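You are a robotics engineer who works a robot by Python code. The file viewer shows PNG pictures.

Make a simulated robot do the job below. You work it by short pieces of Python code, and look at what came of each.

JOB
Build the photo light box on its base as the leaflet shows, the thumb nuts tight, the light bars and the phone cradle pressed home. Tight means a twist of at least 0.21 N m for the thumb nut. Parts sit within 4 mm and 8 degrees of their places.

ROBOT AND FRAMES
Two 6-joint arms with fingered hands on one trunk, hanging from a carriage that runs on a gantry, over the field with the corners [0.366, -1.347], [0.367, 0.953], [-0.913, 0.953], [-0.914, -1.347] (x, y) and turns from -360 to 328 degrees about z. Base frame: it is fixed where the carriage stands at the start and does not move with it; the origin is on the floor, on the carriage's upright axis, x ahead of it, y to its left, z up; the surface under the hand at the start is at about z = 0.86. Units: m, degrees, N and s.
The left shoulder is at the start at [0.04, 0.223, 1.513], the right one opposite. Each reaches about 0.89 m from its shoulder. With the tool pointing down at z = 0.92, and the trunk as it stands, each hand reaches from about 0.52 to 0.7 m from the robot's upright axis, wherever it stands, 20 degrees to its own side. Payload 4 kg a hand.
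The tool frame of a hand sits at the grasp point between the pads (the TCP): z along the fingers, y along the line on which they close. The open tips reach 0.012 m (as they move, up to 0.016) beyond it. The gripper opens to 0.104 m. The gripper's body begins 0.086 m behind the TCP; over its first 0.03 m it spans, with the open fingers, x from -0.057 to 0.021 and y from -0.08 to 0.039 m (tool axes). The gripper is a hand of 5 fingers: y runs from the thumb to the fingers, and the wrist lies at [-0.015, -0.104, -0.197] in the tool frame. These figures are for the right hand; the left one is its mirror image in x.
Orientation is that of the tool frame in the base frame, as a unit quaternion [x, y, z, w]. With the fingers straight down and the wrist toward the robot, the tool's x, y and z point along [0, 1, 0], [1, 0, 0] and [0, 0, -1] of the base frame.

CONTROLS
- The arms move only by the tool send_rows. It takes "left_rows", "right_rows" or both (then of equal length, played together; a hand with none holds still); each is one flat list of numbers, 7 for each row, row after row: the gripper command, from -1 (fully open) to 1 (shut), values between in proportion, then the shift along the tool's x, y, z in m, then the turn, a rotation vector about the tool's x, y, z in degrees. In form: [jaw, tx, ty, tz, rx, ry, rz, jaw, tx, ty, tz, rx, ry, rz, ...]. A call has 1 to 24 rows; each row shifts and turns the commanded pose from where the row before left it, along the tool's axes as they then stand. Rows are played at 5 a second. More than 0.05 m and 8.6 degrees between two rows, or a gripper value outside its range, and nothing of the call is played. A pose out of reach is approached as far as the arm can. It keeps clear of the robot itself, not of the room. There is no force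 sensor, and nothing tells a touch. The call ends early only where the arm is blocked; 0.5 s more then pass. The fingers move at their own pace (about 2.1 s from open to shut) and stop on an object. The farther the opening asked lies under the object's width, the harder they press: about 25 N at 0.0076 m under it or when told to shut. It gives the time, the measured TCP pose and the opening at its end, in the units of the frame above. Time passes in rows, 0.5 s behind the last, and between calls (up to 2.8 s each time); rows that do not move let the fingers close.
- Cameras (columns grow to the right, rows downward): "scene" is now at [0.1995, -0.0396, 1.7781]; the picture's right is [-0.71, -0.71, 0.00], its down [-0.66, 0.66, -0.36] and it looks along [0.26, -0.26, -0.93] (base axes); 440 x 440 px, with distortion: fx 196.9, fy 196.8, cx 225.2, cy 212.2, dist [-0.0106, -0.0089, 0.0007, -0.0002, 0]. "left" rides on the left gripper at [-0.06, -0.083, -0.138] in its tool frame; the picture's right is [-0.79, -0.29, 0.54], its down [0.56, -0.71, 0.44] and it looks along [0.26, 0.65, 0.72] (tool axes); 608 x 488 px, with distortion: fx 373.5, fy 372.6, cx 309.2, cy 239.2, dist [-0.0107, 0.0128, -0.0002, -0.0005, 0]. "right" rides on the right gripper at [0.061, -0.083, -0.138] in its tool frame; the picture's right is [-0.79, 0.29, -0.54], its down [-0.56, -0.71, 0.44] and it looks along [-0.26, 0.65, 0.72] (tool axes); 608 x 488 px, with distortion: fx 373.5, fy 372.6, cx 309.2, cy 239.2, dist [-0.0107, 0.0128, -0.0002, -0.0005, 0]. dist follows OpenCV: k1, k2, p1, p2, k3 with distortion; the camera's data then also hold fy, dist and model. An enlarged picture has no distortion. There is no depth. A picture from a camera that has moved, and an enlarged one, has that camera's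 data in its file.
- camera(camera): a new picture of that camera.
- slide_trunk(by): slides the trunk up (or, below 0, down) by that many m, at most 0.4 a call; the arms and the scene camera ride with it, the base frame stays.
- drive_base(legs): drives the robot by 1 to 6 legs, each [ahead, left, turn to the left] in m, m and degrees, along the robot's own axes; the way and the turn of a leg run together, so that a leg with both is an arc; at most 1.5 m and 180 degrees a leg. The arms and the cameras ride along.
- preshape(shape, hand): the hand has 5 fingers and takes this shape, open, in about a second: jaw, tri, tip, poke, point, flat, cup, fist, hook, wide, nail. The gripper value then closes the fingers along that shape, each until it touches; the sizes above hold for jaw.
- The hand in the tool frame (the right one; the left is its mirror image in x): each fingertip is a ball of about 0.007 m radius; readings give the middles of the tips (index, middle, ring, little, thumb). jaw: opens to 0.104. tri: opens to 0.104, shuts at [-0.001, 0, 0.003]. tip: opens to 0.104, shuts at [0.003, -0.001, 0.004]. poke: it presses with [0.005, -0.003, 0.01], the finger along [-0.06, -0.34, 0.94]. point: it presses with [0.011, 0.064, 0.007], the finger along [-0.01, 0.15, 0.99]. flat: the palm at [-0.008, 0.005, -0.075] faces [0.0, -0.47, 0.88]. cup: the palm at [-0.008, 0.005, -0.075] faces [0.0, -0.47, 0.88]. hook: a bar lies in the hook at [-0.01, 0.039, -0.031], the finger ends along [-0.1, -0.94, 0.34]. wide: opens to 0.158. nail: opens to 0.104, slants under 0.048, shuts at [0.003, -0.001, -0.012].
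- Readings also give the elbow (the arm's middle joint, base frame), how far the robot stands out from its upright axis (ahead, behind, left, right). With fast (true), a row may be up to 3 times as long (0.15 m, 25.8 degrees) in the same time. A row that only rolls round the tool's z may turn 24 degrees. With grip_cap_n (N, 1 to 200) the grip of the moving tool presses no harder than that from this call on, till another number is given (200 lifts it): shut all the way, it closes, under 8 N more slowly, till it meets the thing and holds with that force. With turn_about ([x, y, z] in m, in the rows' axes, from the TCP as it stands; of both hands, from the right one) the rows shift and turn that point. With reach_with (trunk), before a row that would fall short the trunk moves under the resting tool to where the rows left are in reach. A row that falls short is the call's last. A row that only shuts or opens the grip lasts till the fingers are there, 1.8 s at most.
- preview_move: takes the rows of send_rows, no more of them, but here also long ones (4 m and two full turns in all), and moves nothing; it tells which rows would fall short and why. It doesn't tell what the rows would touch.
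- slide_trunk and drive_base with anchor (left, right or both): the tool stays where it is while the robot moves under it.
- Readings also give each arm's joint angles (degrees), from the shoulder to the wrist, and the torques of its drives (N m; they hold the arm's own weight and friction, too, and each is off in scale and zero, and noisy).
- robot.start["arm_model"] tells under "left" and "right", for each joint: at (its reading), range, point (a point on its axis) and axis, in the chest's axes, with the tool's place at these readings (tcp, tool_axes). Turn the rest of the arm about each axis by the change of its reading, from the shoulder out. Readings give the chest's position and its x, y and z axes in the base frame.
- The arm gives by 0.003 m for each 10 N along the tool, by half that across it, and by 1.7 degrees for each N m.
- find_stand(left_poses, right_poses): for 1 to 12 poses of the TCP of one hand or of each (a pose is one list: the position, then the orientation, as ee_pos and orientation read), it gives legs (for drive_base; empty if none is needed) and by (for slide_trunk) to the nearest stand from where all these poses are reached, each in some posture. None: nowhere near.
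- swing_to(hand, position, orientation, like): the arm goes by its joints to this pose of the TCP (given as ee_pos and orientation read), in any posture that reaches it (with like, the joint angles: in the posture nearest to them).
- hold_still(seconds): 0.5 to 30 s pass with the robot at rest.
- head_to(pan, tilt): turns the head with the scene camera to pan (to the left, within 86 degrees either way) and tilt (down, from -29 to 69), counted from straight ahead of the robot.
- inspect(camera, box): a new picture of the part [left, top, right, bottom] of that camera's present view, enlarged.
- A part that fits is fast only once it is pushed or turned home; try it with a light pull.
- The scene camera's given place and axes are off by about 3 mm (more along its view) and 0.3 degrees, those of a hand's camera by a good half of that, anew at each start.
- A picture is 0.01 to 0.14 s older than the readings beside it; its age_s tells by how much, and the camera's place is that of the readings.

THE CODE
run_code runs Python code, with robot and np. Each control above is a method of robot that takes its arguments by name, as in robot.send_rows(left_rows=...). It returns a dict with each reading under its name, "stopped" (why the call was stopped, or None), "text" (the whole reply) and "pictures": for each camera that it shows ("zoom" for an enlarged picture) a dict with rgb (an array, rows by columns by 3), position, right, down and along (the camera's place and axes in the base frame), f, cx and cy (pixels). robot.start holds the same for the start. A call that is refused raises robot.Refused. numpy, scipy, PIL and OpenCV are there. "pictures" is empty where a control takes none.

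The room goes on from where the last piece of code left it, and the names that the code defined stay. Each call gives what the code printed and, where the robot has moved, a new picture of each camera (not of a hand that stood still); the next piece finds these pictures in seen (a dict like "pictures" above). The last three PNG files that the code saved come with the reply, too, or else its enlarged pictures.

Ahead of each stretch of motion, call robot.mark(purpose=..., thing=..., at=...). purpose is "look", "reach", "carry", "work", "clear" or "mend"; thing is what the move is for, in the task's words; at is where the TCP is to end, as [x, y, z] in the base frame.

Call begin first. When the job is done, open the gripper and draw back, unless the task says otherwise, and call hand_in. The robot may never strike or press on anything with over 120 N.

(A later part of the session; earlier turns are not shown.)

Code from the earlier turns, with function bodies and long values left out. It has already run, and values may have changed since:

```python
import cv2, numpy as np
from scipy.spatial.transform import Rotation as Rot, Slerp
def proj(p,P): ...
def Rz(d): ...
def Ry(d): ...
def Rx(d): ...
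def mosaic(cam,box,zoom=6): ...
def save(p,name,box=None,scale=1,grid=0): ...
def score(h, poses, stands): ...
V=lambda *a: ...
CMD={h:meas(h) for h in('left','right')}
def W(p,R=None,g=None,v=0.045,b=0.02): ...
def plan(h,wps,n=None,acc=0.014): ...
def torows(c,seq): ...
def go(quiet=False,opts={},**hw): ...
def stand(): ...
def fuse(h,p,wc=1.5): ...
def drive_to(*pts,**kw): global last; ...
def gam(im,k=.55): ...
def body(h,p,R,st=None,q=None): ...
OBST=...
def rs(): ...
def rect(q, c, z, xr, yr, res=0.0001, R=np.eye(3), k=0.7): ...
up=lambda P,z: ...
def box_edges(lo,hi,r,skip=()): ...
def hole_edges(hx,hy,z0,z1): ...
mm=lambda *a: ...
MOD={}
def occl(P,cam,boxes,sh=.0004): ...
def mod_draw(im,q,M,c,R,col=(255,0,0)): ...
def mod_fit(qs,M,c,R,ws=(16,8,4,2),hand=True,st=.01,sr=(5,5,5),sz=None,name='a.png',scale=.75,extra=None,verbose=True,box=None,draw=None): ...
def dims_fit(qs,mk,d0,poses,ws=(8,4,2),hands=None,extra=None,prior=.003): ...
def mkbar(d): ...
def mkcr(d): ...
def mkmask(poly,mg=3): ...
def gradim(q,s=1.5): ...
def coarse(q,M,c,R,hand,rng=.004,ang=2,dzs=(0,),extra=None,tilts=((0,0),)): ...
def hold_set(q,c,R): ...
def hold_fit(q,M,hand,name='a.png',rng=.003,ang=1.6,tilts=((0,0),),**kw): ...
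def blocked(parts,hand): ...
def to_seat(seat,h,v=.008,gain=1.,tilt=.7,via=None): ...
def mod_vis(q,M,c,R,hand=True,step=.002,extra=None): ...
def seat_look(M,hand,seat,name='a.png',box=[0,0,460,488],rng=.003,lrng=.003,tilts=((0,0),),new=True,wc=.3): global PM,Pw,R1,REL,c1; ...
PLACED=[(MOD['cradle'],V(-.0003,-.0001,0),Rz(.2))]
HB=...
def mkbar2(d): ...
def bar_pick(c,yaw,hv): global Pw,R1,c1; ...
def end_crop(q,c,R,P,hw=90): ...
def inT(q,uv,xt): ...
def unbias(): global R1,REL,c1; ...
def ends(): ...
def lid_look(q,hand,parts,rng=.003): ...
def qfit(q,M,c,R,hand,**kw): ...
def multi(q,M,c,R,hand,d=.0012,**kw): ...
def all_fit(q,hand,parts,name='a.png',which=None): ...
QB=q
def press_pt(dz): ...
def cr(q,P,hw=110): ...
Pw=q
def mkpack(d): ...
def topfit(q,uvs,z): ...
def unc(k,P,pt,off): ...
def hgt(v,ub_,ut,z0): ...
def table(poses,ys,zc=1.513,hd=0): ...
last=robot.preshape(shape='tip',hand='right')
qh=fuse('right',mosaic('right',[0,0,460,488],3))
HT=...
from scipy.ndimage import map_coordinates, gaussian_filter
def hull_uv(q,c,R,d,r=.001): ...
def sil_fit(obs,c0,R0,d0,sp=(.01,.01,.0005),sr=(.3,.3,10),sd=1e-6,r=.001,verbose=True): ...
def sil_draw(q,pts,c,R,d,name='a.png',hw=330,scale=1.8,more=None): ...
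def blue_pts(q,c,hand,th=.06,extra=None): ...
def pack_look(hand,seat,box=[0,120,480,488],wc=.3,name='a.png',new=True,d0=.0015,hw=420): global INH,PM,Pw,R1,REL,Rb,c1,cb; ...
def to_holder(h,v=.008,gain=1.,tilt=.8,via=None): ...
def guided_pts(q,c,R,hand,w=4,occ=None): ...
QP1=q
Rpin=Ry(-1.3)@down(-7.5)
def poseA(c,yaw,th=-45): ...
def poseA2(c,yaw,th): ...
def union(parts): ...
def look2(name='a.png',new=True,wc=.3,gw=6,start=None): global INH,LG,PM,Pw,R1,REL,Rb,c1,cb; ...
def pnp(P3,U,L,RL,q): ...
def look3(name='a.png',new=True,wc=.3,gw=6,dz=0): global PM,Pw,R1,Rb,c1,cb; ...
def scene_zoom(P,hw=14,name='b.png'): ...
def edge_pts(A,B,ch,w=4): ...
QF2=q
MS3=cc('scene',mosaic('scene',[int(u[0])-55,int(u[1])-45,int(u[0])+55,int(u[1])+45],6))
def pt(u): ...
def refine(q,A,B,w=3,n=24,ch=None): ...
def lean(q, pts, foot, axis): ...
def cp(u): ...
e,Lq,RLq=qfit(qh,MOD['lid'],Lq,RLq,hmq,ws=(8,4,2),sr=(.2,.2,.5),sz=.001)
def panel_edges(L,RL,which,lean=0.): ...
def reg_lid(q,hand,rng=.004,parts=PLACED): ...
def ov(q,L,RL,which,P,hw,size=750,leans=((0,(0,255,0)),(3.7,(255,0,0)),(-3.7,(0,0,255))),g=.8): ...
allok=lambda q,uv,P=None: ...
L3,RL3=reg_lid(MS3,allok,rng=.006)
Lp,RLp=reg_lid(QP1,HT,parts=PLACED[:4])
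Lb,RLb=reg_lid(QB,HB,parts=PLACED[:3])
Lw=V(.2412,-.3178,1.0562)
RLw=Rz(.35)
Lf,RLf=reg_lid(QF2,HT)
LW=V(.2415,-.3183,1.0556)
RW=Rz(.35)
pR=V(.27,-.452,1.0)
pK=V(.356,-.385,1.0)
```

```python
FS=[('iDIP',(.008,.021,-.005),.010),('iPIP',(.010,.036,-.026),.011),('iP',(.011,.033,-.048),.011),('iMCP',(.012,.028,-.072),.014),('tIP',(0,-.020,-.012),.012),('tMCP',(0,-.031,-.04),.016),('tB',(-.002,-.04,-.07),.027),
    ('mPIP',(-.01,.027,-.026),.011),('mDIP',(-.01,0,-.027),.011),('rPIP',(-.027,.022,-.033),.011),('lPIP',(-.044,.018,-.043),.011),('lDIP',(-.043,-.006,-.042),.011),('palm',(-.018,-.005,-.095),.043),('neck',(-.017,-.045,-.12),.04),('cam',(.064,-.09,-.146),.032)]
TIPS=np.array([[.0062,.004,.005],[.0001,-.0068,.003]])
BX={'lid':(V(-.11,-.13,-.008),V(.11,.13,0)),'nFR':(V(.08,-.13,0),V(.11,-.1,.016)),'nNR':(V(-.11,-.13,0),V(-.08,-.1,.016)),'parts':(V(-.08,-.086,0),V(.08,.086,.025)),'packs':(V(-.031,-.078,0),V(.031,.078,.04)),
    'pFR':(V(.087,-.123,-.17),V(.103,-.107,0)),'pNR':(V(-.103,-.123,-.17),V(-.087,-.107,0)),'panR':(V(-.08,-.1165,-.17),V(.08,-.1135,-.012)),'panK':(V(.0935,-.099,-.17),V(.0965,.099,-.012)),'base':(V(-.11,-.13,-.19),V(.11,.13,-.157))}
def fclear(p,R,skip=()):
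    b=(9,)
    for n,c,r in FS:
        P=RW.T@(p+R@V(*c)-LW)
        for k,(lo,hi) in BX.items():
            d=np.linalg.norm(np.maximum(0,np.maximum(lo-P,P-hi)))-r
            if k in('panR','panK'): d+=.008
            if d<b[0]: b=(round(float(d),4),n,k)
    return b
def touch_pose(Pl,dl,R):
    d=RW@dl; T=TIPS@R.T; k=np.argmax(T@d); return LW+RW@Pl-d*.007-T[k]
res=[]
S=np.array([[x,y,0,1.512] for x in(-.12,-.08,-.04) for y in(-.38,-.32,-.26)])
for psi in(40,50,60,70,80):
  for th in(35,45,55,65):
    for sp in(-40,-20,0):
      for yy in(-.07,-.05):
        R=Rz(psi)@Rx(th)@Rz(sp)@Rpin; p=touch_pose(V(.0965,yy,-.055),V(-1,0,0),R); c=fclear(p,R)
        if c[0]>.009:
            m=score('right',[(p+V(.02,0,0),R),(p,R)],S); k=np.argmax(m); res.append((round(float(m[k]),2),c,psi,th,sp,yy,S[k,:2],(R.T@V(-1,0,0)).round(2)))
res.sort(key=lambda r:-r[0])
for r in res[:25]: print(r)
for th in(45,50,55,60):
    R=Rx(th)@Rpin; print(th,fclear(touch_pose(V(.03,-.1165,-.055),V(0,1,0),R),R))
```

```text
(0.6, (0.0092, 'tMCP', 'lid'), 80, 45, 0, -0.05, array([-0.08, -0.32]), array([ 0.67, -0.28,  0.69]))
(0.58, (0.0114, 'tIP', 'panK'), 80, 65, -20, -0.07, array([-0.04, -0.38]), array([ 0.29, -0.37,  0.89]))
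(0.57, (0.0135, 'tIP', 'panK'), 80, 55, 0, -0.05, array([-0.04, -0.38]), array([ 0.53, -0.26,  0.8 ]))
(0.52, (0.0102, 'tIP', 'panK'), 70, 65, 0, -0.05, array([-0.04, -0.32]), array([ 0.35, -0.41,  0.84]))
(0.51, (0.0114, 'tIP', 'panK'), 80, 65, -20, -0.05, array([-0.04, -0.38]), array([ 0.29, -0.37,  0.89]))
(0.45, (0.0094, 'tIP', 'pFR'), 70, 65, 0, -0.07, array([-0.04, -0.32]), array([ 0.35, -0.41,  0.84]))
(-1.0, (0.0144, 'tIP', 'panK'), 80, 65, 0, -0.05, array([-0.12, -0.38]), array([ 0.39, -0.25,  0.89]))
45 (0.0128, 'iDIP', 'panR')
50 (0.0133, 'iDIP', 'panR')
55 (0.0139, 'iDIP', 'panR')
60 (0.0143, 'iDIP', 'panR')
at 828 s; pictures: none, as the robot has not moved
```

```python
res=[]
S=np.array([[x,y,0,1.512] for x in(-.12,-.08,-.04,0) for y in(-.5,-.42,-.34,-.26)])
import time; t0=time.time()
for psi in(30,45,60,75,90):
  for th in(35,45,55,65):
    for sp in(-20,0,20,40):
      best_=None
      for yy in(-.075,-.06,-.04):
        R=Rz(psi)@Rx(th)@Rz(sp)@Rpin; p=touch_pose(V(.0965,yy,-.07),V(-1,0,0),R); c=fclear(p,R)
        if best_ is None or c[0]>best_[0][0]+.001: best_=(c,p,yy)
      c,p,yy=best_
      if c[0]>.0095:
            m=score('right',[(p+V(.02,0,0),R),(p,R)],S); k=np.argmax(m); res.append((round(float(m[k]),2),c,psi,th,sp,yy,S[k,:2],(R.T@V(-1,0,0)).round(2)))
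res.sort(key=lambda r:-r[0])
for r in res[:20]: print(r)
print(time.time()-t0)
```

```text
(0.68, (0.011, 'tIP', 'panK'), 75, 55, 0, -0.04, array([-0.04, -0.34]), array([ 0.51, -0.35,  0.79]))
(0.68, (0.0102, 'tIP', 'panK'), 75, 65, -20, -0.06, array([-0.04, -0.34]), array([ 0.24, -0.44,  0.87]))
(0.68, (0.0107, 'tB', 'lid'), 90, 35, 0, -0.06, array([-0.08, -0.34]), array([ 0.81, -0.12,  0.57]))
(0.64, (0.0107, 'iDIP', 'panK'), 75, 35, 20, -0.06, array([-0.08, -0.34]), array([ 0.83, -0.09,  0.55]))
(0.63, (0.0116, 'iDIP', 'panK'), 60, 45, 40, -0.06, array([ 0.  , -0.42]), array([ 0.78, -0.11,  0.61]))
(0.43, (0.0128, 'tIP', 'pFR'), 90, 55, -20, -0.06, array([-0.04, -0.34]), array([ 0.51, -0.28,  0.81]))
(0.42, (0.0123, 'tIP', 'pFR'), 75, 45, 20, -0.06, array([-0.04, -0.34]), array([ 0.72, -0.12,  0.68]))
(0.42, (0.012, 'tIP', 'panK'), 75, 65, 0, -0.04, array([ 0.  , -0.34]), array([ 0.37, -0.33,  0.87]))
(0.33, (0.0128, 'iDIP', 'panK'), 90, 45, 0, -0.06, array([-0.04, -0.34]), array([ 0.7 , -0.11,  0.71]))
(0.27, (0.0145, 'iDIP', 'panK'), 75, 55, 20, -0.04, array([ 0.  , -0.34]), array([ 0.59, -0.15,  0.79]))
(0.21, (0.0153, 'tIP', 'panK'), 90, 65, -20, -0.04, array([ 0.  , -0.34]), array([ 0.37, -0.22,  0.9 ]))
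(0.18, (0.0138, 'iDIP', 'panK'), 60, 55, 40, -0.04, array([ 0.  , -0.34]), array([ 0.69, -0.17,  0.71]))
(0.14, (0.0139, 'iDIP', 'panK'), 90, 55, 0, -0.06, array([ 0.  , -0.42]), array([ 0.57, -0.09,  0.82]))
(-1.0, (0.0139, 'tIP', 'panK'), 60, 65, 40, -0.04, array([-0.12, -0.5 ]), array([ 0.58, -0.24,  0.78]))
(-1.0, (0.0109, 'iDIP', 'panK'), 75, 55, 40, -0.06, array([-0.12, -0.5 ]), array([0.6 , 0.06, 0.79]))
(-1.0, (0.0161, 'tIP', 'panK'), 75, 65, 20, -0.04, array([-0.12, -0.5 ]), array([ 0.45, -0.18,  0.87]))
(-1.0, (0.0133, 'iDIP', 'panK'), 75, 65, 40, -0.06, array([-0.12, -0.5 ]), array([ 0.48, -0.02,  0.88]))
(-1.0, (0.0104, 'tIP', 'pFR'), 90, 55, 20, -0.075, array([-0.12, -0.5 ]), array([0.56, 0.11, 0.82]))
(-1.0, (0.0147, 'iDIP', 'panK'), 90, 65, 0, -0.06, array([-0.12, -0.5 ]), array([ 0.42, -0.08,  0.91]))
(-1.0, (0.0122, 'iDIP', 'panK'), 90, 65, 20, -0.06, array([-0.12, -0.5 ]), array([0.41, 0.07, 0.91]))
1.1550230979919434
at 828 s; pictures: none, as the robot has not moved
```

```python
OBST['box']=(V(.131,-.449,.87),V(.352,-.189,1.057))
def seqchk(st,start,w,g0=1.):
    old=CMD['right']; CMD['right']=start; seq=plan('right',w); CMD['right']=old
    b=(9,);mg=9;Q=None;bb=((9,),)
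    for p,R,g in seq:
        c=fclear(p,R); b=min(b,c); S_,Q,ok,m=body('right',p,R,st,Q); mg=min(mg,m if ok else -1)
        for n,P,r in S_:
            if n in('fore','wrist'):
                for k,(lo,hi) in OBST.items():
                    d=np.linalg.norm(np.maximum(0,np.maximum(lo-P,P-hi)))-r
                    if d<bb[0][0]: bb=((round(float(d),3),n,k),)
    return len(seq),b,bb[0],round(float(mg),2),Q.round(0)
R_R=Rz(.35)@Rx(50)@Rpin; p_R=touch_pose(V(.03,-.116,-.055),V(0,1,0),R_R); print(p_R)
for psi,th,sp,yy in((82,42,0,-.055),(80,40,8,-.06),(78,48,0,-.05),(85,38,0,-.06)):
    R_K=Rz(psi)@Rx(th)@Rz(sp)@Rpin; p_K=touch_pose(V(.096,yy,-.068),V(-1,0,0),R_K)
    for st in (V(-.07,-.34,0,1.512),V(-.09,-.34,0,1.512),V(-.07,-.38,0,1.512),V(-.07,-.30,0,1.512)):
        w=[W(p_R+V(.01,-.035,0),R_R,1.,v=.02,b=.02),W(V(.385,-.485,1.0),Rz(40)@Rx(47)@Rpin,1.,v=.04,b=.04),W(V(.385,-.41,.995),R_K,1.,v=.035,b=.02),W(p_K+V(.016,0,0),R_K,1.,v=.02,b=0),W(p_K,R_K,1.,v=.004)]
        print(psi,th,sp,st[:2],seqchk(st,(p_R,R_R),w))
```

```text
[ 0.2674 -0.4485  0.9994]
82 42 0 [-0.07 -0.34] (23, (0.0106, 'tB', 'lid'), (0.028, 'wrist', 'leaf'), 0.69, array([  29.,  -11.,   56.,   38., -105.,  -49.]))
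82 42 0 [-0.09 -0.34] (23, (0.0106, 'tB', 'lid'), (0.025, 'wrist', 'leaf'), 0.28, array([  35.,  -10.,   46.,   39., -101.,  -51.]))
82 42 0 [-0.07 -0.38] (23, (0.0106, 'tB', 'lid'), (0.029, 'wrist', 'leaf'), 0.57, array([  31.,  -15.,   52.,   35., -101.,  -48.]))
82 42 0 [-0.07 -0.3 ] (23, (0.0106, 'tB', 'lid'), (0.027, 'wrist', 'leaf'), 0.53, array([  29.,   -6.,   57.,   41., -107.,  -50.]))
80 40 8 [-0.07 -0.34] (23, (0.011, 'tIP', 'pFR'), (0.023, 'wrist', 'leaf'), 0.64, array([  30.,   -9.,   54.,   41., -105.,  -56.]))
80 40 8 [-0.09 -0.34] (23, (0.011, 'tIP', 'pFR'), (0.022, 'wrist', 'leaf'), -1.0, array([  36.,   -9.,   43.,   42., -102.,  -59.]))
80 40 8 [-0.07 -0.38] (23, (0.011, 'tIP', 'pFR'), (0.024, 'wrist', 'leaf'), 0.64, array([  31.,  -13.,   51.,   39., -102.,  -55.]))
80 40 8 [-0.07 -0.3 ] (23, (0.011, 'tIP', 'pFR'), (0.022, 'wrist', 'leaf'), 0.48, array([  30.,   -5.,   55.,   44., -108.,  -57.]))
78 48 0 [-0.07 -0.34] (22, (0.0111, 'tIP', 'panK'), (0.02, 'wrist', 'leaf'), 0.53, array([  32.,   -9.,   49.,   42., -103.,  -45.]))
78 48 0 [-0.09 -0.34] (22, (0.0111, 'tIP', 'panK'), (0.025, 'wrist', 'leaf'), -1.0, array([ 57.,  -8.,   2.,  45., -84., -62.]))
78 48 0 [-0.07 -0.38] (22, (0.0111, 'tIP', 'panK'), (0.02, 'wrist', 'leaf'), 0.4, array([ 33., -13.,  46.,  40., -99., -44.]))
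78 48 0 [-0.07 -0.3 ] (22, (0.0111, 'tIP', 'panK'), (0.018, 'wrist', 'leaf'), 0.54, array([  31.,   -5.,   51.,   45., -106.,  -46.]))
85 38 0 [-0.07 -0.34] (23, (0.009, 'tB', 'lid'), (0.032, 'wrist', 'leaf'), 0.62, array([  28.,  -11.,   59.,   35., -106.,  -53.]))
85 38 0 [-0.09 -0.34] (23, (0.009, 'tB', 'lid'), (0.032, 'wrist', 'leaf'), 0.6, array([  33.,  -11.,   51.,   36., -103.,  -54.]))
85 38 0 [-0.07 -0.38] (23, (0.009, 'tB', 'lid'), (0.032, 'wrist', 'leaf'), 0.51, array([  29.,  -15.,   56.,   32., -103.,  -52.]))
85 38 0 [-0.07 -0.3 ] (23, (0.009, 'tB', 'lid'), (0.032, 'wrist', 'leaf'), 0.46, array([  27.,   -7.,   61.,   39., -108.,  -54.]))
at 828 s; pictures: none, as the robot has not moved
```

```python
R_K=Rz(82)@Rx(42)@Rpin; p_K=touch_pose(V(.096,-.055,-.068),V(-1,0,0),R_K)
robot.mark(purpose='mend',thing='right panel',at=list(p_R))
drive_to((-.07,-.335))
w=[W(p_R+V(.01,-.10,.05),R_R,1.,v=.04,b=.04),W(p_R+V(0,-.02,0),R_R,1.,v=.025)]
print(seqchk(stand(),CMD['right'],w)); go(right=w)
print(last['right_fingertips'])
q=fuse('right',mosaic('right',[0,0,480,488],4)); save(gam(q['rgb'],.8),'a.png',scale=.7)
```

```text
stand [-0.0741 -0.3336 -0.3724  1.513 ]
left [0.3427 0.0646 1.1002]
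right [ 0.3601 -0.7576  1.1706]
(14, (0.0327, 'iDIP', 'panR'), (0.11, 'fore', 'nNR'), 0.59, array([-25.,   4., 116.,  46., -52.,  12.]))
["right joints allow a turn about the tool's z of: [40.0, -140.0]"]
right t 835.1 p [ 0.269  -0.468   0.9993] err mm [ 1.6  0.5 -0.1] deg [-0.2 -0.2 -0.2] open 0.0001 q [-25.0, 3.2, 0.0, 116.5, 45.9, -52.4, 11.4] tq [1.53, 0.28, -0.55, 7.5, -0.1, 0.78, -0.01]
[[0.0055, 0.0007, 0.0041], [-0.0099, -0.0039, -0.0521], [-0.0262, -0.0077, -0.0599], [-0.0418, -0.0084, -0.0665], [-0.0016, -0.0052, 0.0016]]
at 835 s; pictures: scene, right, left, a.png
```

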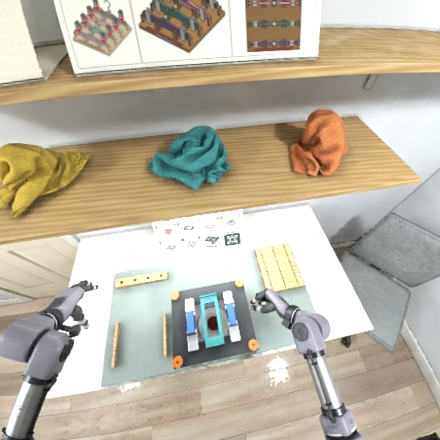

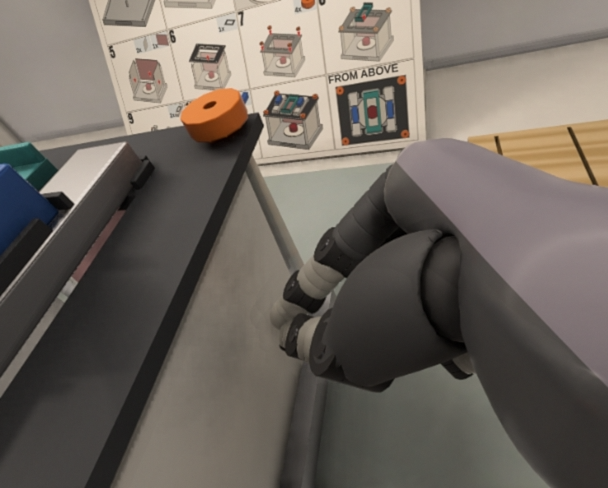

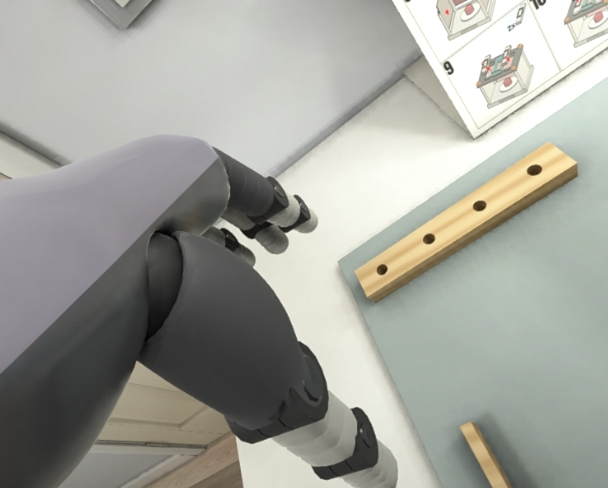

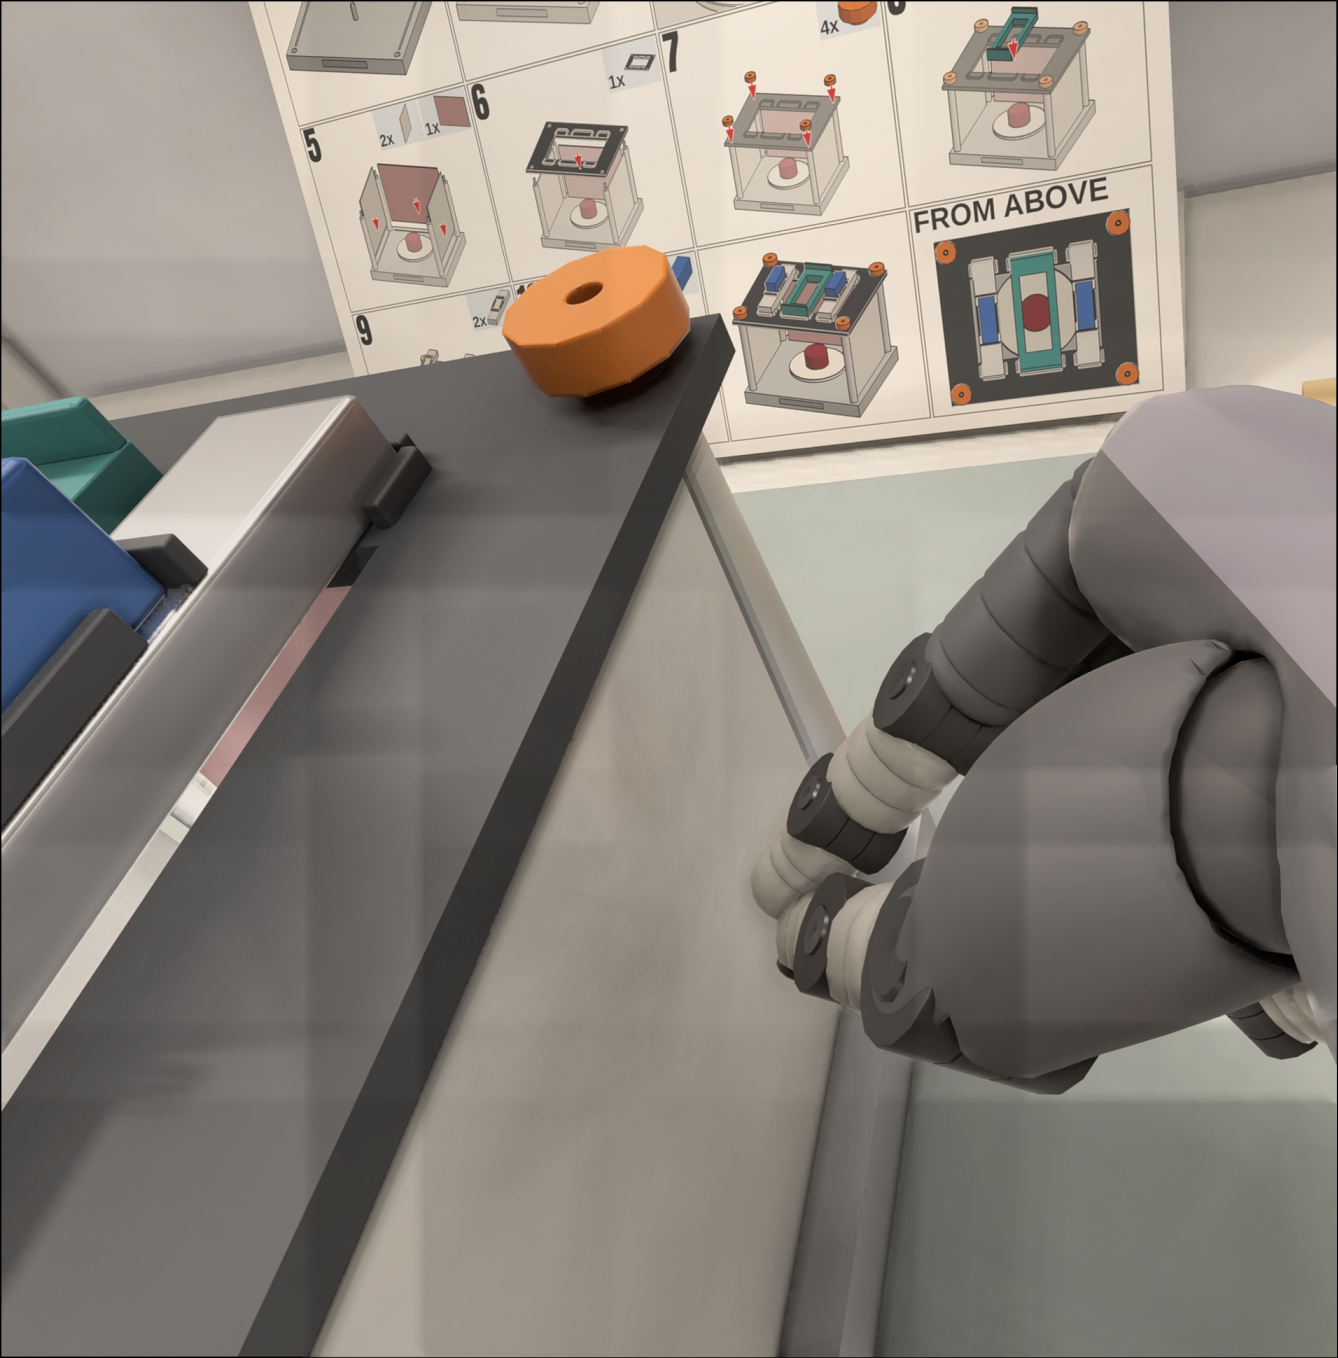

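```python
HS=mkmask([(405,150),(360,185),(310,232),(282,275),(266,312),(276,352),(310,378),(385,396),(480,385),(608,488),(608,135),(420,132)])
def edge_fit(q,L,RL,which,end,zr,hand,leans=np.arange(-4.5,4.6,.1),face=1):
    # the panel's vertical end edge (outer face): offset at the foot and lean, by strongest line
    g=gaussian_filter(q['rgb'].astype(float).mean(2),1.2); s={'L':1,'R':-1}.get(which)
    c,u,n,l=(V(.095,0,0),V(0,1,0),V(1,0,0),.198) if which=='P' else (V(0,s*.115,0),V(1,0,0),V(0,s,0),.1585)
    zz=np.linspace(*zr,40); out=[]
    for ln in leans:
        for o in np.arange(-.002,.00201,.0001):
            P=c+u*end*l/2+n*(face*.0015+o+(zz[:,None]+.171)*np.radians(ln))+zz[:,None]*V(0,0,1); uv=proj(q,L+P@RL.T); t=uv[-1]-uv[0]; nn=V(t[1],-t[0])/np.linalg.norm(t)
            d=map_coordinates(g,(uv+nn).T[::-1],order=1)-map_coordinates(g,(uv-nn).T[::-1],order=1); out.append((abs(d.mean()),ln,o*1e3,np.sign(d.mean())))
    out.sort(key=lambda r:-r[0]); keep=[]
    for r in out:
        if all(abs(r[2]+np.radians(r[1])*110-k[2]-np.radians(k[1])*110)>1 for k in keep): keep.append(r)
        if len(keep)==3: break
    print('edge candidates (strength, lean, foot offset mm, sign)',np.round(keep,2).tolist()); return keep
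L,RL=reg_lid(q,HS); edge_fit(q,L,RL,'R',1,(-.11,-.035),HS)
save(ov(q,L,RL,'R',V(.079,-.117,-.065),260,size=1000),'a.png')
T=np.array(last['right_fingertips'])[[0,4]]; Tl=(q['tp']+T@q['tR'].T-L)@RL; print('tips in lid frame',(Tl*1e3).round(1),'gap to upright face',(-.116-Tl[:,1].max()-.007)*1e3)
```

```text
lid [ 0.2411 -0.3187  1.0558] [0.11 0.07 0.46] 0.55
edge candidates (strength, lean, foot offset mm, sign) [[25.3, 3.5, 0.4, 1.0], [11.72, 3.3, 2.0, -1.0], [3.9, 4.1, 2.0, -1.0]]
tips in lid frame [[  26.9 -143.3  -54.9]
 [  20.1 -149.1  -58.1]] gap to upright face 20.28659272747801
at 835 s; pictures: a.png
```

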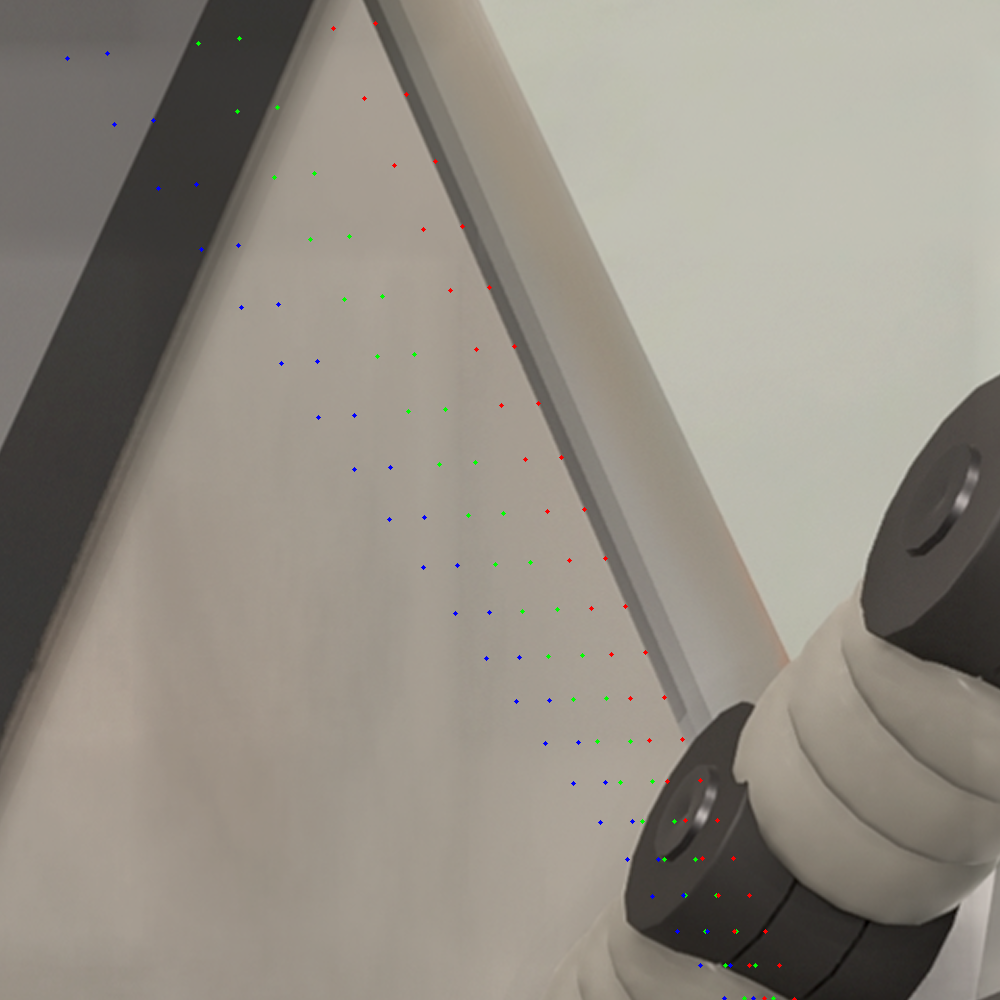

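```python
rs(); p0=CMD['right'][0].copy(); R0=CMD['right'][1]; dY=RW@V(0,1,0)
robot.mark(purpose='mend',thing='right panel',at=list(p0+dY*.019))
go(right=[W(p0+dY*.011,R0,1.,v=.005,b=0),W(p0+dY*.0188,R0,1.,v=.0016)])
q=fuse('right',mosaic('right',[0,0,400,488],4))
L,RL=reg_lid(q,HS); edge_fit(q,L,RL,'R',1,(-.11,-.055),HS)
save(ov(q,L,RL,'R',V(.079,-.117,-.065),260,size=1000),'a.png')
T=np.array(last['right_fingertips'])[[0,4]]; Tl=(q['tp']+T@q['tR'].T-L)@RL; print('tips in lid frame',(Tl*1e3).round(1),'gap to upright face',(-.1169-Tl[:,1].max()-.007)*1e3)
```

```text
["right joints allow a turn about the tool's z of: [20.0, -140.0]"]
right t 837.2 p [ 0.2678 -0.4494  0.999 ] err mm [ 0.4 -0.2  0.4] deg [-0.2 -0.2 -0.2] open 0.0001 q [-24.9, -1.3, 0.0, 116.6, 42.8, -54.0, 9.8] tq [1.49, 0.07, -0.08, 7.81, -0.03, 0.74, -0.03]
lid [ 0.2427 -0.3181  1.0561] [0.33 0.39 0.6 ] 0.43
edge candidates (strength, lean, foot offset mm, sign) [[5.43, 4.4, -0.7, 1.0], [4.23, -0.2, 1.9, -1.0], [4.0, -1.9, -1.8, 1.0]]
tips in lid frame [[  25.4 -124.8  -54.5]
 [  18.6 -130.6  -57.8]] gap to upright face 0.8863341788078383
at 837 s; pictures: scene, right, a.png
```

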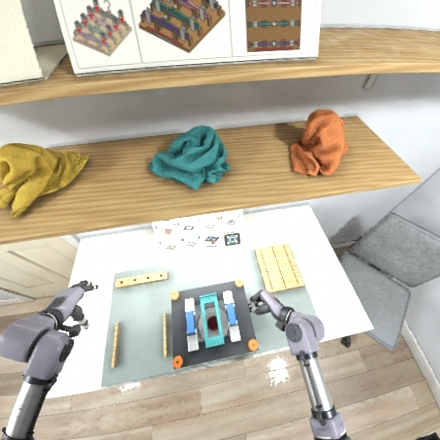

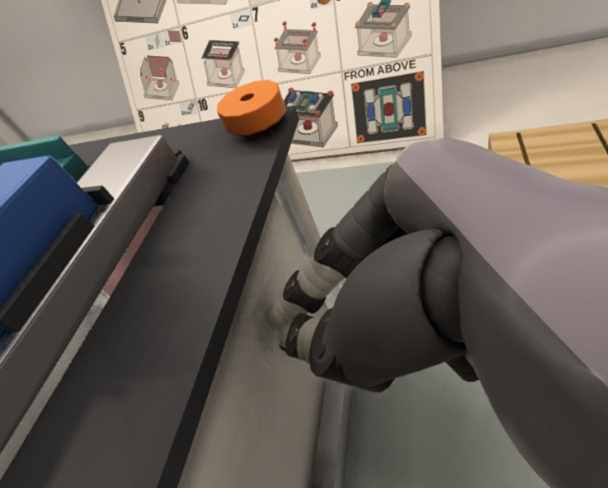

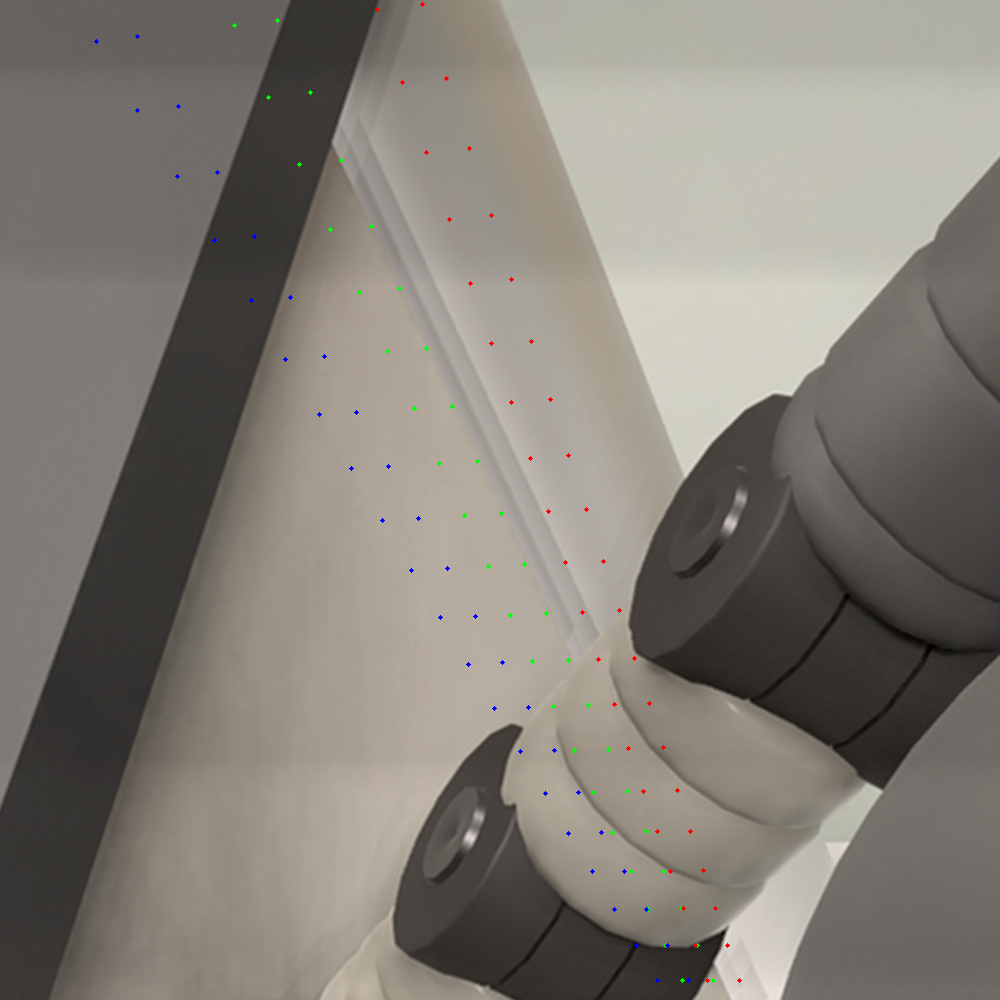

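```python
p1=CMD['right'][0].copy()
robot.mark(purpose='mend',thing='pink panel',at=list(p_K))
go(right=[W(p1-dY*.004,R0,1.,v=.003,b=0),W(p1+V(.006,-.024,0),R0,1.,v=.012)])
q=fuse('right',mosaic('right',[0,0,400,488],4))
L,RL=reg_lid(q,HS); edge_fit(q,L,RL,'R',1,(-.11,-.045),HS)
save(ov(q,L,RL,'R',V(.079,-.117,-.065),260,size=1000),'a.png')
```

```text
["right joints allow a turn about the tool's z of: [40.0, -140.0]"]
right t 838.4 p [ 0.2735 -0.4745  0.9981] err mm [ 0.1 -1.3 -0.5] deg [-0.1 -0.2 -0.1] open 0.0001 q [-24.2, 4.4, 0.0, 115.8, 46.6, -52.2, 11.9] tq [2.06, 1.22, -0.29, 7.58, -0.04, 0.97, -0.07]
lid [ 0.2423 -0.3179  1.0555] [0.32 0.14 0.44] 0.4
edge candidates (strength, lean, foot offset mm, sign) [[16.81, 0.9, -0.8, -1.0], [2.83, 2.7, 2.0, 1.0], [2.71, 2.2, -1.0, -1.0]]
at 838 s; pictures: scene, right, a.png
```

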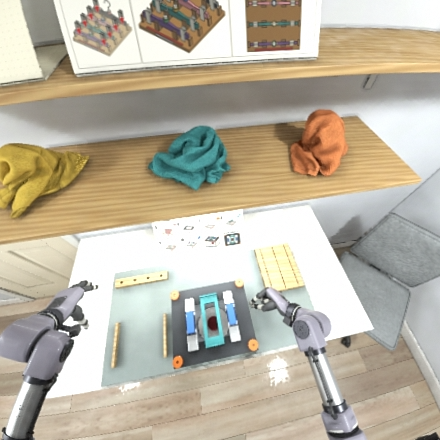

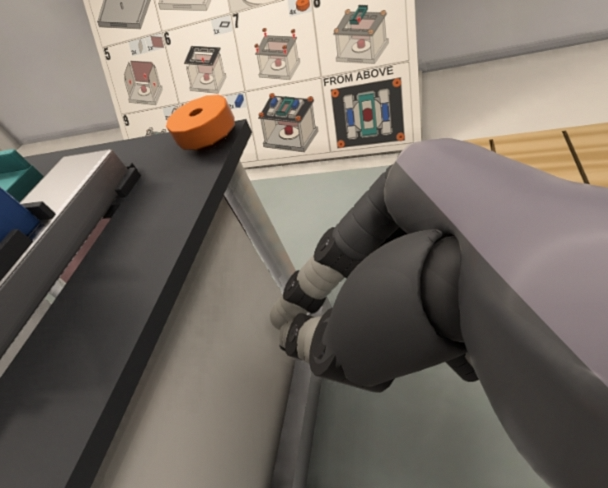

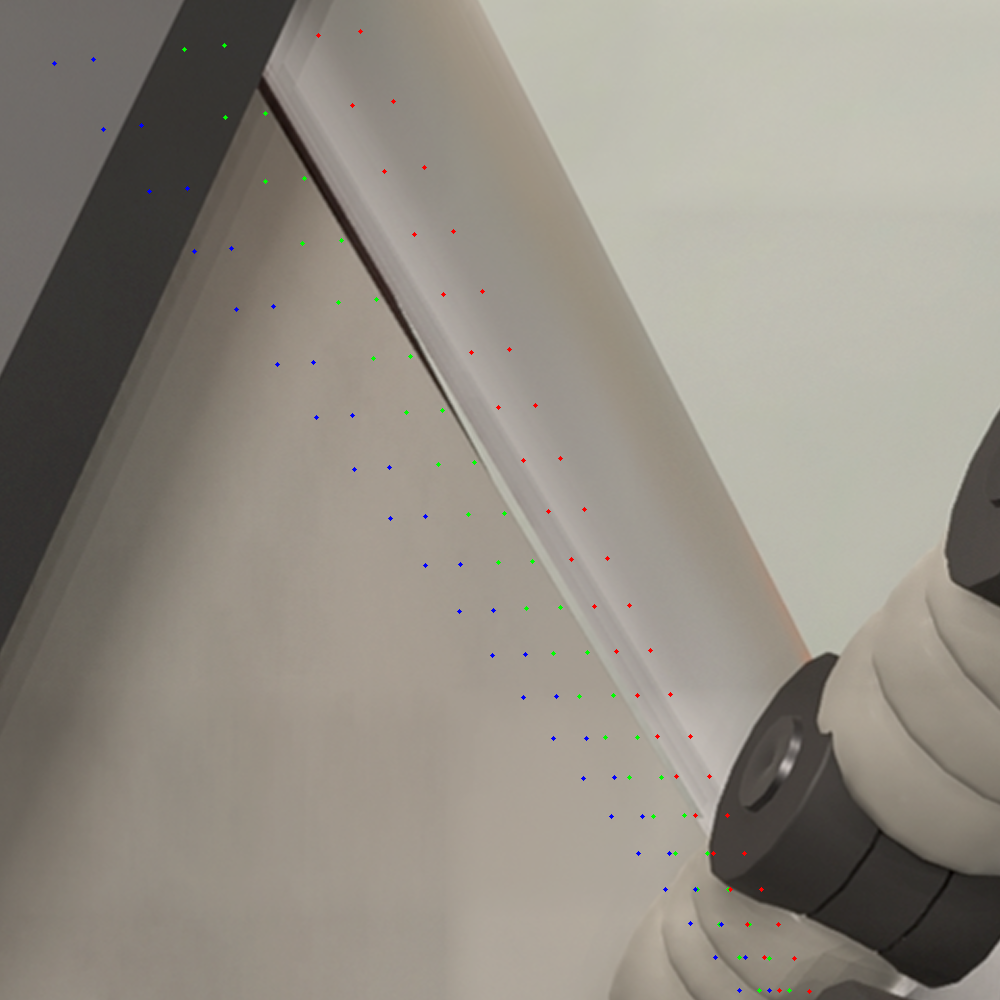

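```python
TIPS=np.array(last['right_fingertips'])[[0,4]]
p_K=touch_pose(V(.0965,-.055,-.068),V(-1,0,0),R_K)
w=[W(V(.378,-.487,1.0),Rz(40)@Rx(47)@Rpin,1.,v=.035,b=.04),W(V(.380,-.41,.992),R_K,1.,v=.03,b=.02),W(p_K+V(.017,0,0),R_K,1.,v=.015)]
print(seqchk(stand(),CMD['right'],w))
seq=plan('right',w); pv=robot.preview_move(right_rows=torows(CMD['right'],seq)); print(pv['text'][:600])
```

```text
(19, (0.0218, 'tIP', 'pFR'), (0.03, 'wrist', 'leaf'), 0.78, array([  35.,  -10.,   45.,   38., -101.,  -52.]))
every row is in reach
right fingertips at the last pose, as now bent (base frame): [[0.362, -0.372, 0.989], [0.413, -0.386, 1.025], [0.429, -0.394, 1.019], [0.442, -0.4, 1.011], [0.366, -0.38, 0.985]]
at 838 s; pictures: scene
```

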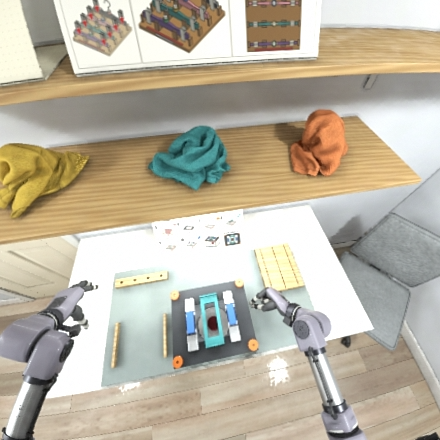

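```python
go(right=w)
q=fuse('right',mosaic('right',[0,0,440,488],4))
L,RL=reg_lid(q,HS)
im=gam(q['rgb'],.8); mod_draw(im,q,MOD['lid'],L,RL,(255,255,0)); save(im,'a.png',scale=.7)
save(ov(q,L,RL,'P',V(.097,.099,-.075),260,size=1000),'b.png')
```

```text
["right joints allow a turn about the tool's z of: [20.0, -10.0]"]
right t 842.6 p [ 0.3673 -0.3761  0.9873] err mm [ 0.1 -1.5  0.3] deg [ 0.1 -0.2 -0.2] open 0.0001 q [35.1, -10.1, 0.0, 45.7, 38.4, -101.1, -51.8] tq [12.52, -1.9, -0.34, 6.12, 0.3, -0.35, 0.0]
lid [ 0.2414 -0.3183  1.056 ] [0.08 0.39 0.36] 0.37
at 843 s; pictures: scene, right, a.png, b.png
```

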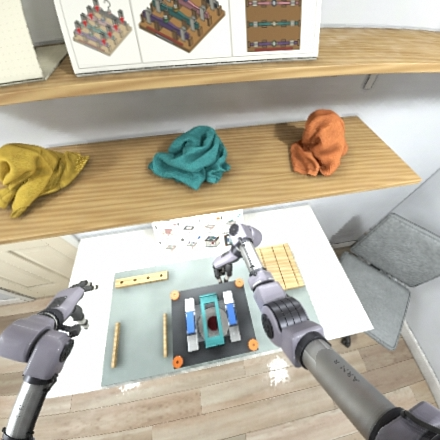

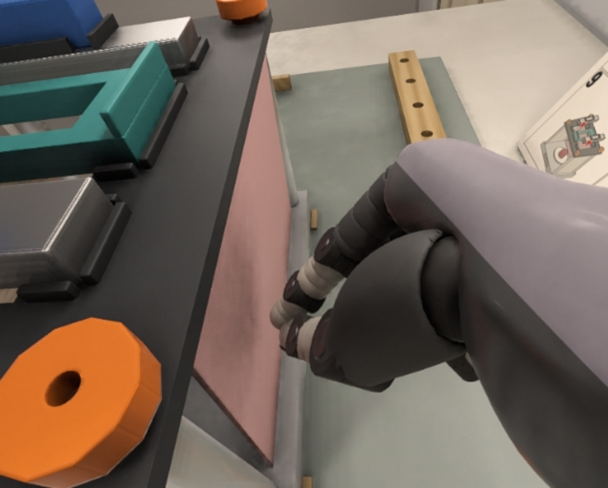

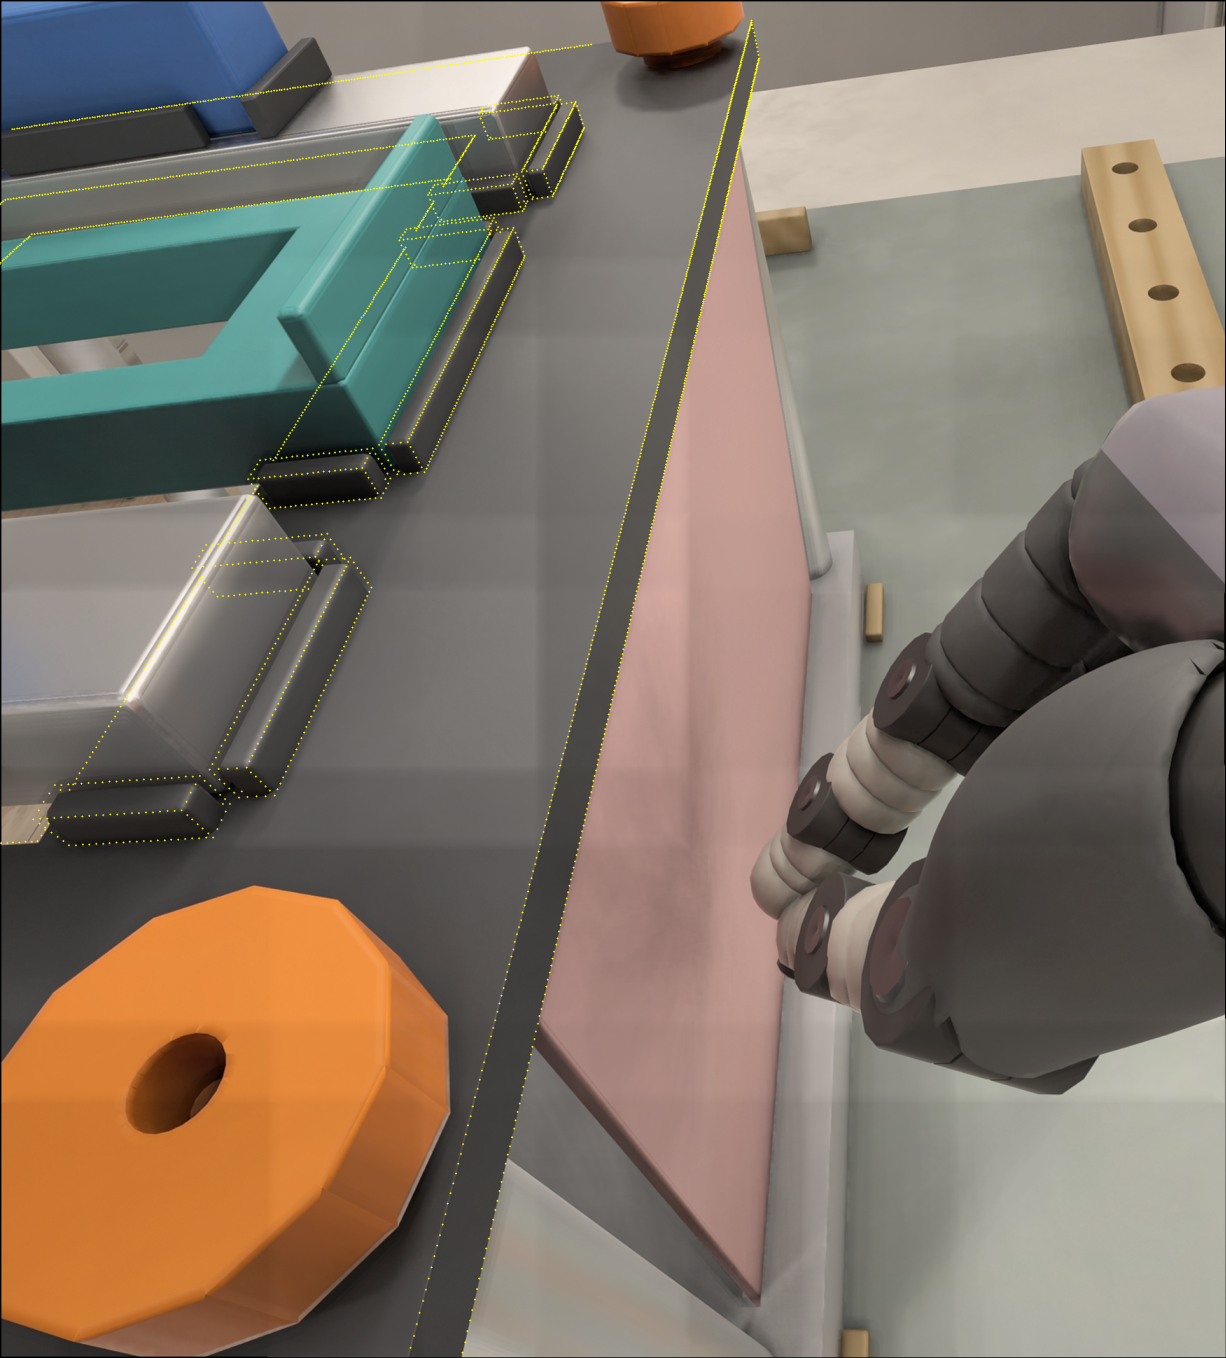

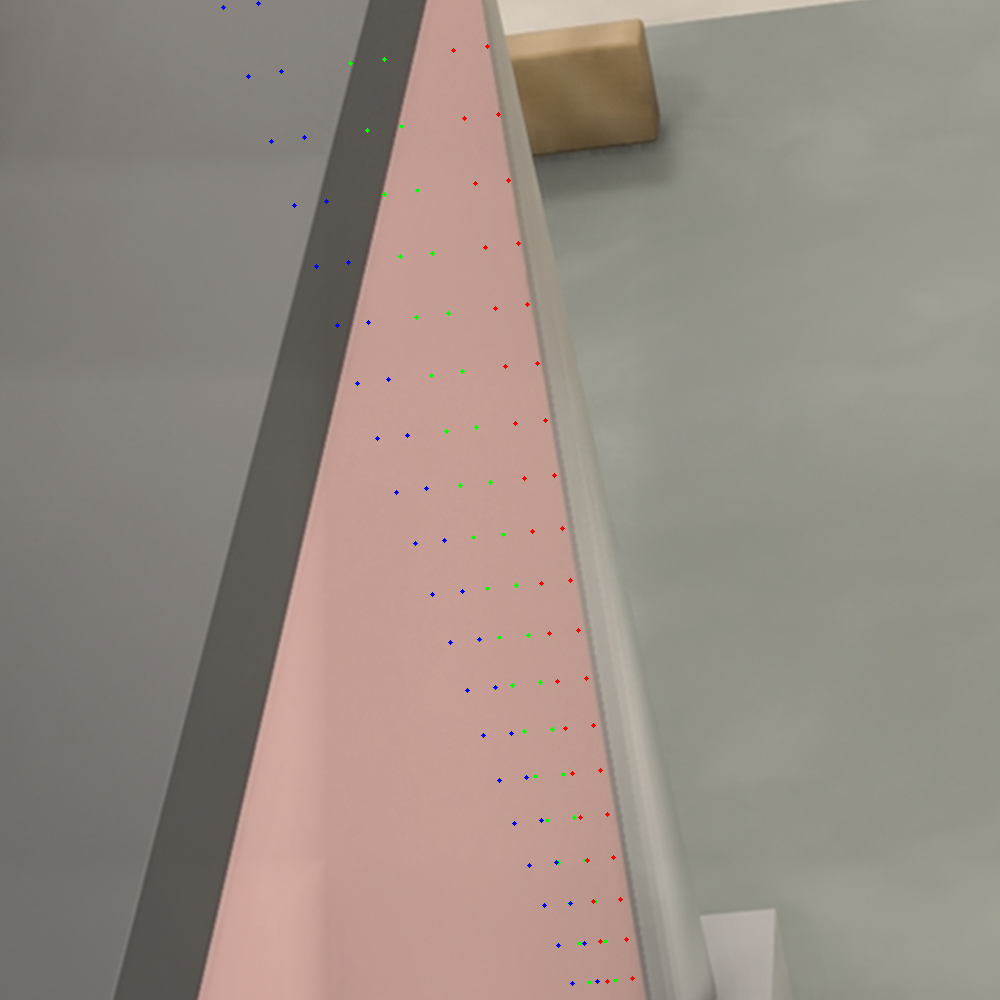

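```python
RL0=Ry(.1)@Rx(.1)@Rz(.36); L0=L+(RL-RL0)@V(.11,0,0)
k=edge_fit(q,L0,RL0,'P',1,(-.15,-.04),HS); edge_fit(q,L0,RL0,'P',-1,(-.15,-.07),HS)
T=np.array(last['right_fingertips'])[[0,4]]; Tl=(q['tp']+T@q['tR'].T-L0)@RL0; face=.0965+k[0][2]*1e-3
gap=Tl[:,0].min()-.007-face; print('tips',(Tl*1e3).round(1),'gap to upright face',gap*1e3)
assert .013<gap<.02
rs(); p0=CMD['right'][0].copy(); R0=CMD['right'][1]; dX=RW@V(-1,0,0)
robot.mark(purpose='mend',thing='pink panel',at=list(p0+dX*gap))
go(right=[W(p0+dX*(gap-.008),R0,1.,v=.005,b=0),W(p0+dX*(gap-.0002),R0,1.,v=.0016)])
q=fuse('right',mosaic('right',[0,0,440,488],4)); L,RL=reg_lid(q,HS); L0=L+(RL-RL0)@V(.11,0,0)
edge_fit(q,L0,RL0,'P',1,(-.15,-.08),HS)
T=np.array(last['right_fingertips'])[[0,4]]; Tl=(q['tp']+T@q['tR'].T-L0)@RL0; print('gap',(Tl[:,0].min()-.007-face)*1e3)
save(np.hstack([ov(q,L0,RL0,'P',V(.097,.099,-.11),200),ov(q,L0,RL0,'P',V(.097,-.099,-.11),260)]),'a.png')
```

```text
edge candidates (strength, lean, foot offset mm, sign) [[16.25, 3.5, 0.4, 1.0], [6.96, 2.6, 1.1, 1.0], [6.03, 3.8, 0.9, -1.0]]
edge candidates (strength, lean, foot offset mm, sign) [[22.05, 3.5, -0.2, -1.0], [14.91, 2.6, 0.5, -1.0], [12.23, 4.4, -0.9, -1.0]]
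tips [[120.2 -55.6 -67.2]
 [123.8 -62.8 -69.7]] gap to upright face 16.291949436915615
["right joints allow a turn about the tool's z of: [10.0, -10.0]"]
right t 844.2 p [ 0.3507 -0.3754  0.9868] err mm [-0.4 -0.6 -0.6] deg [ 0.1 -0.2 -0.3] open 0.0001 q [30.3, -10.6, 0.0, 53.8, 37.8, -103.8, -49.9] tq [11.64, -2.72, -0.56, 6.51, 0.21, -0.44, -0.04]
lid [ 0.241  -0.3171  1.0535] [ 0.51 -0.09  0.24] 0.41
edge candidates (strength, lean, foot offset mm, sign) [[23.41, -0.8, 0.6, 1.0], [12.85, -1.7, 1.3, 1.0], [12.2, 0.4, -0.7, 1.0]]
gap 0.8816045748382684
at 844 s; pictures: scene, right, a.png
```

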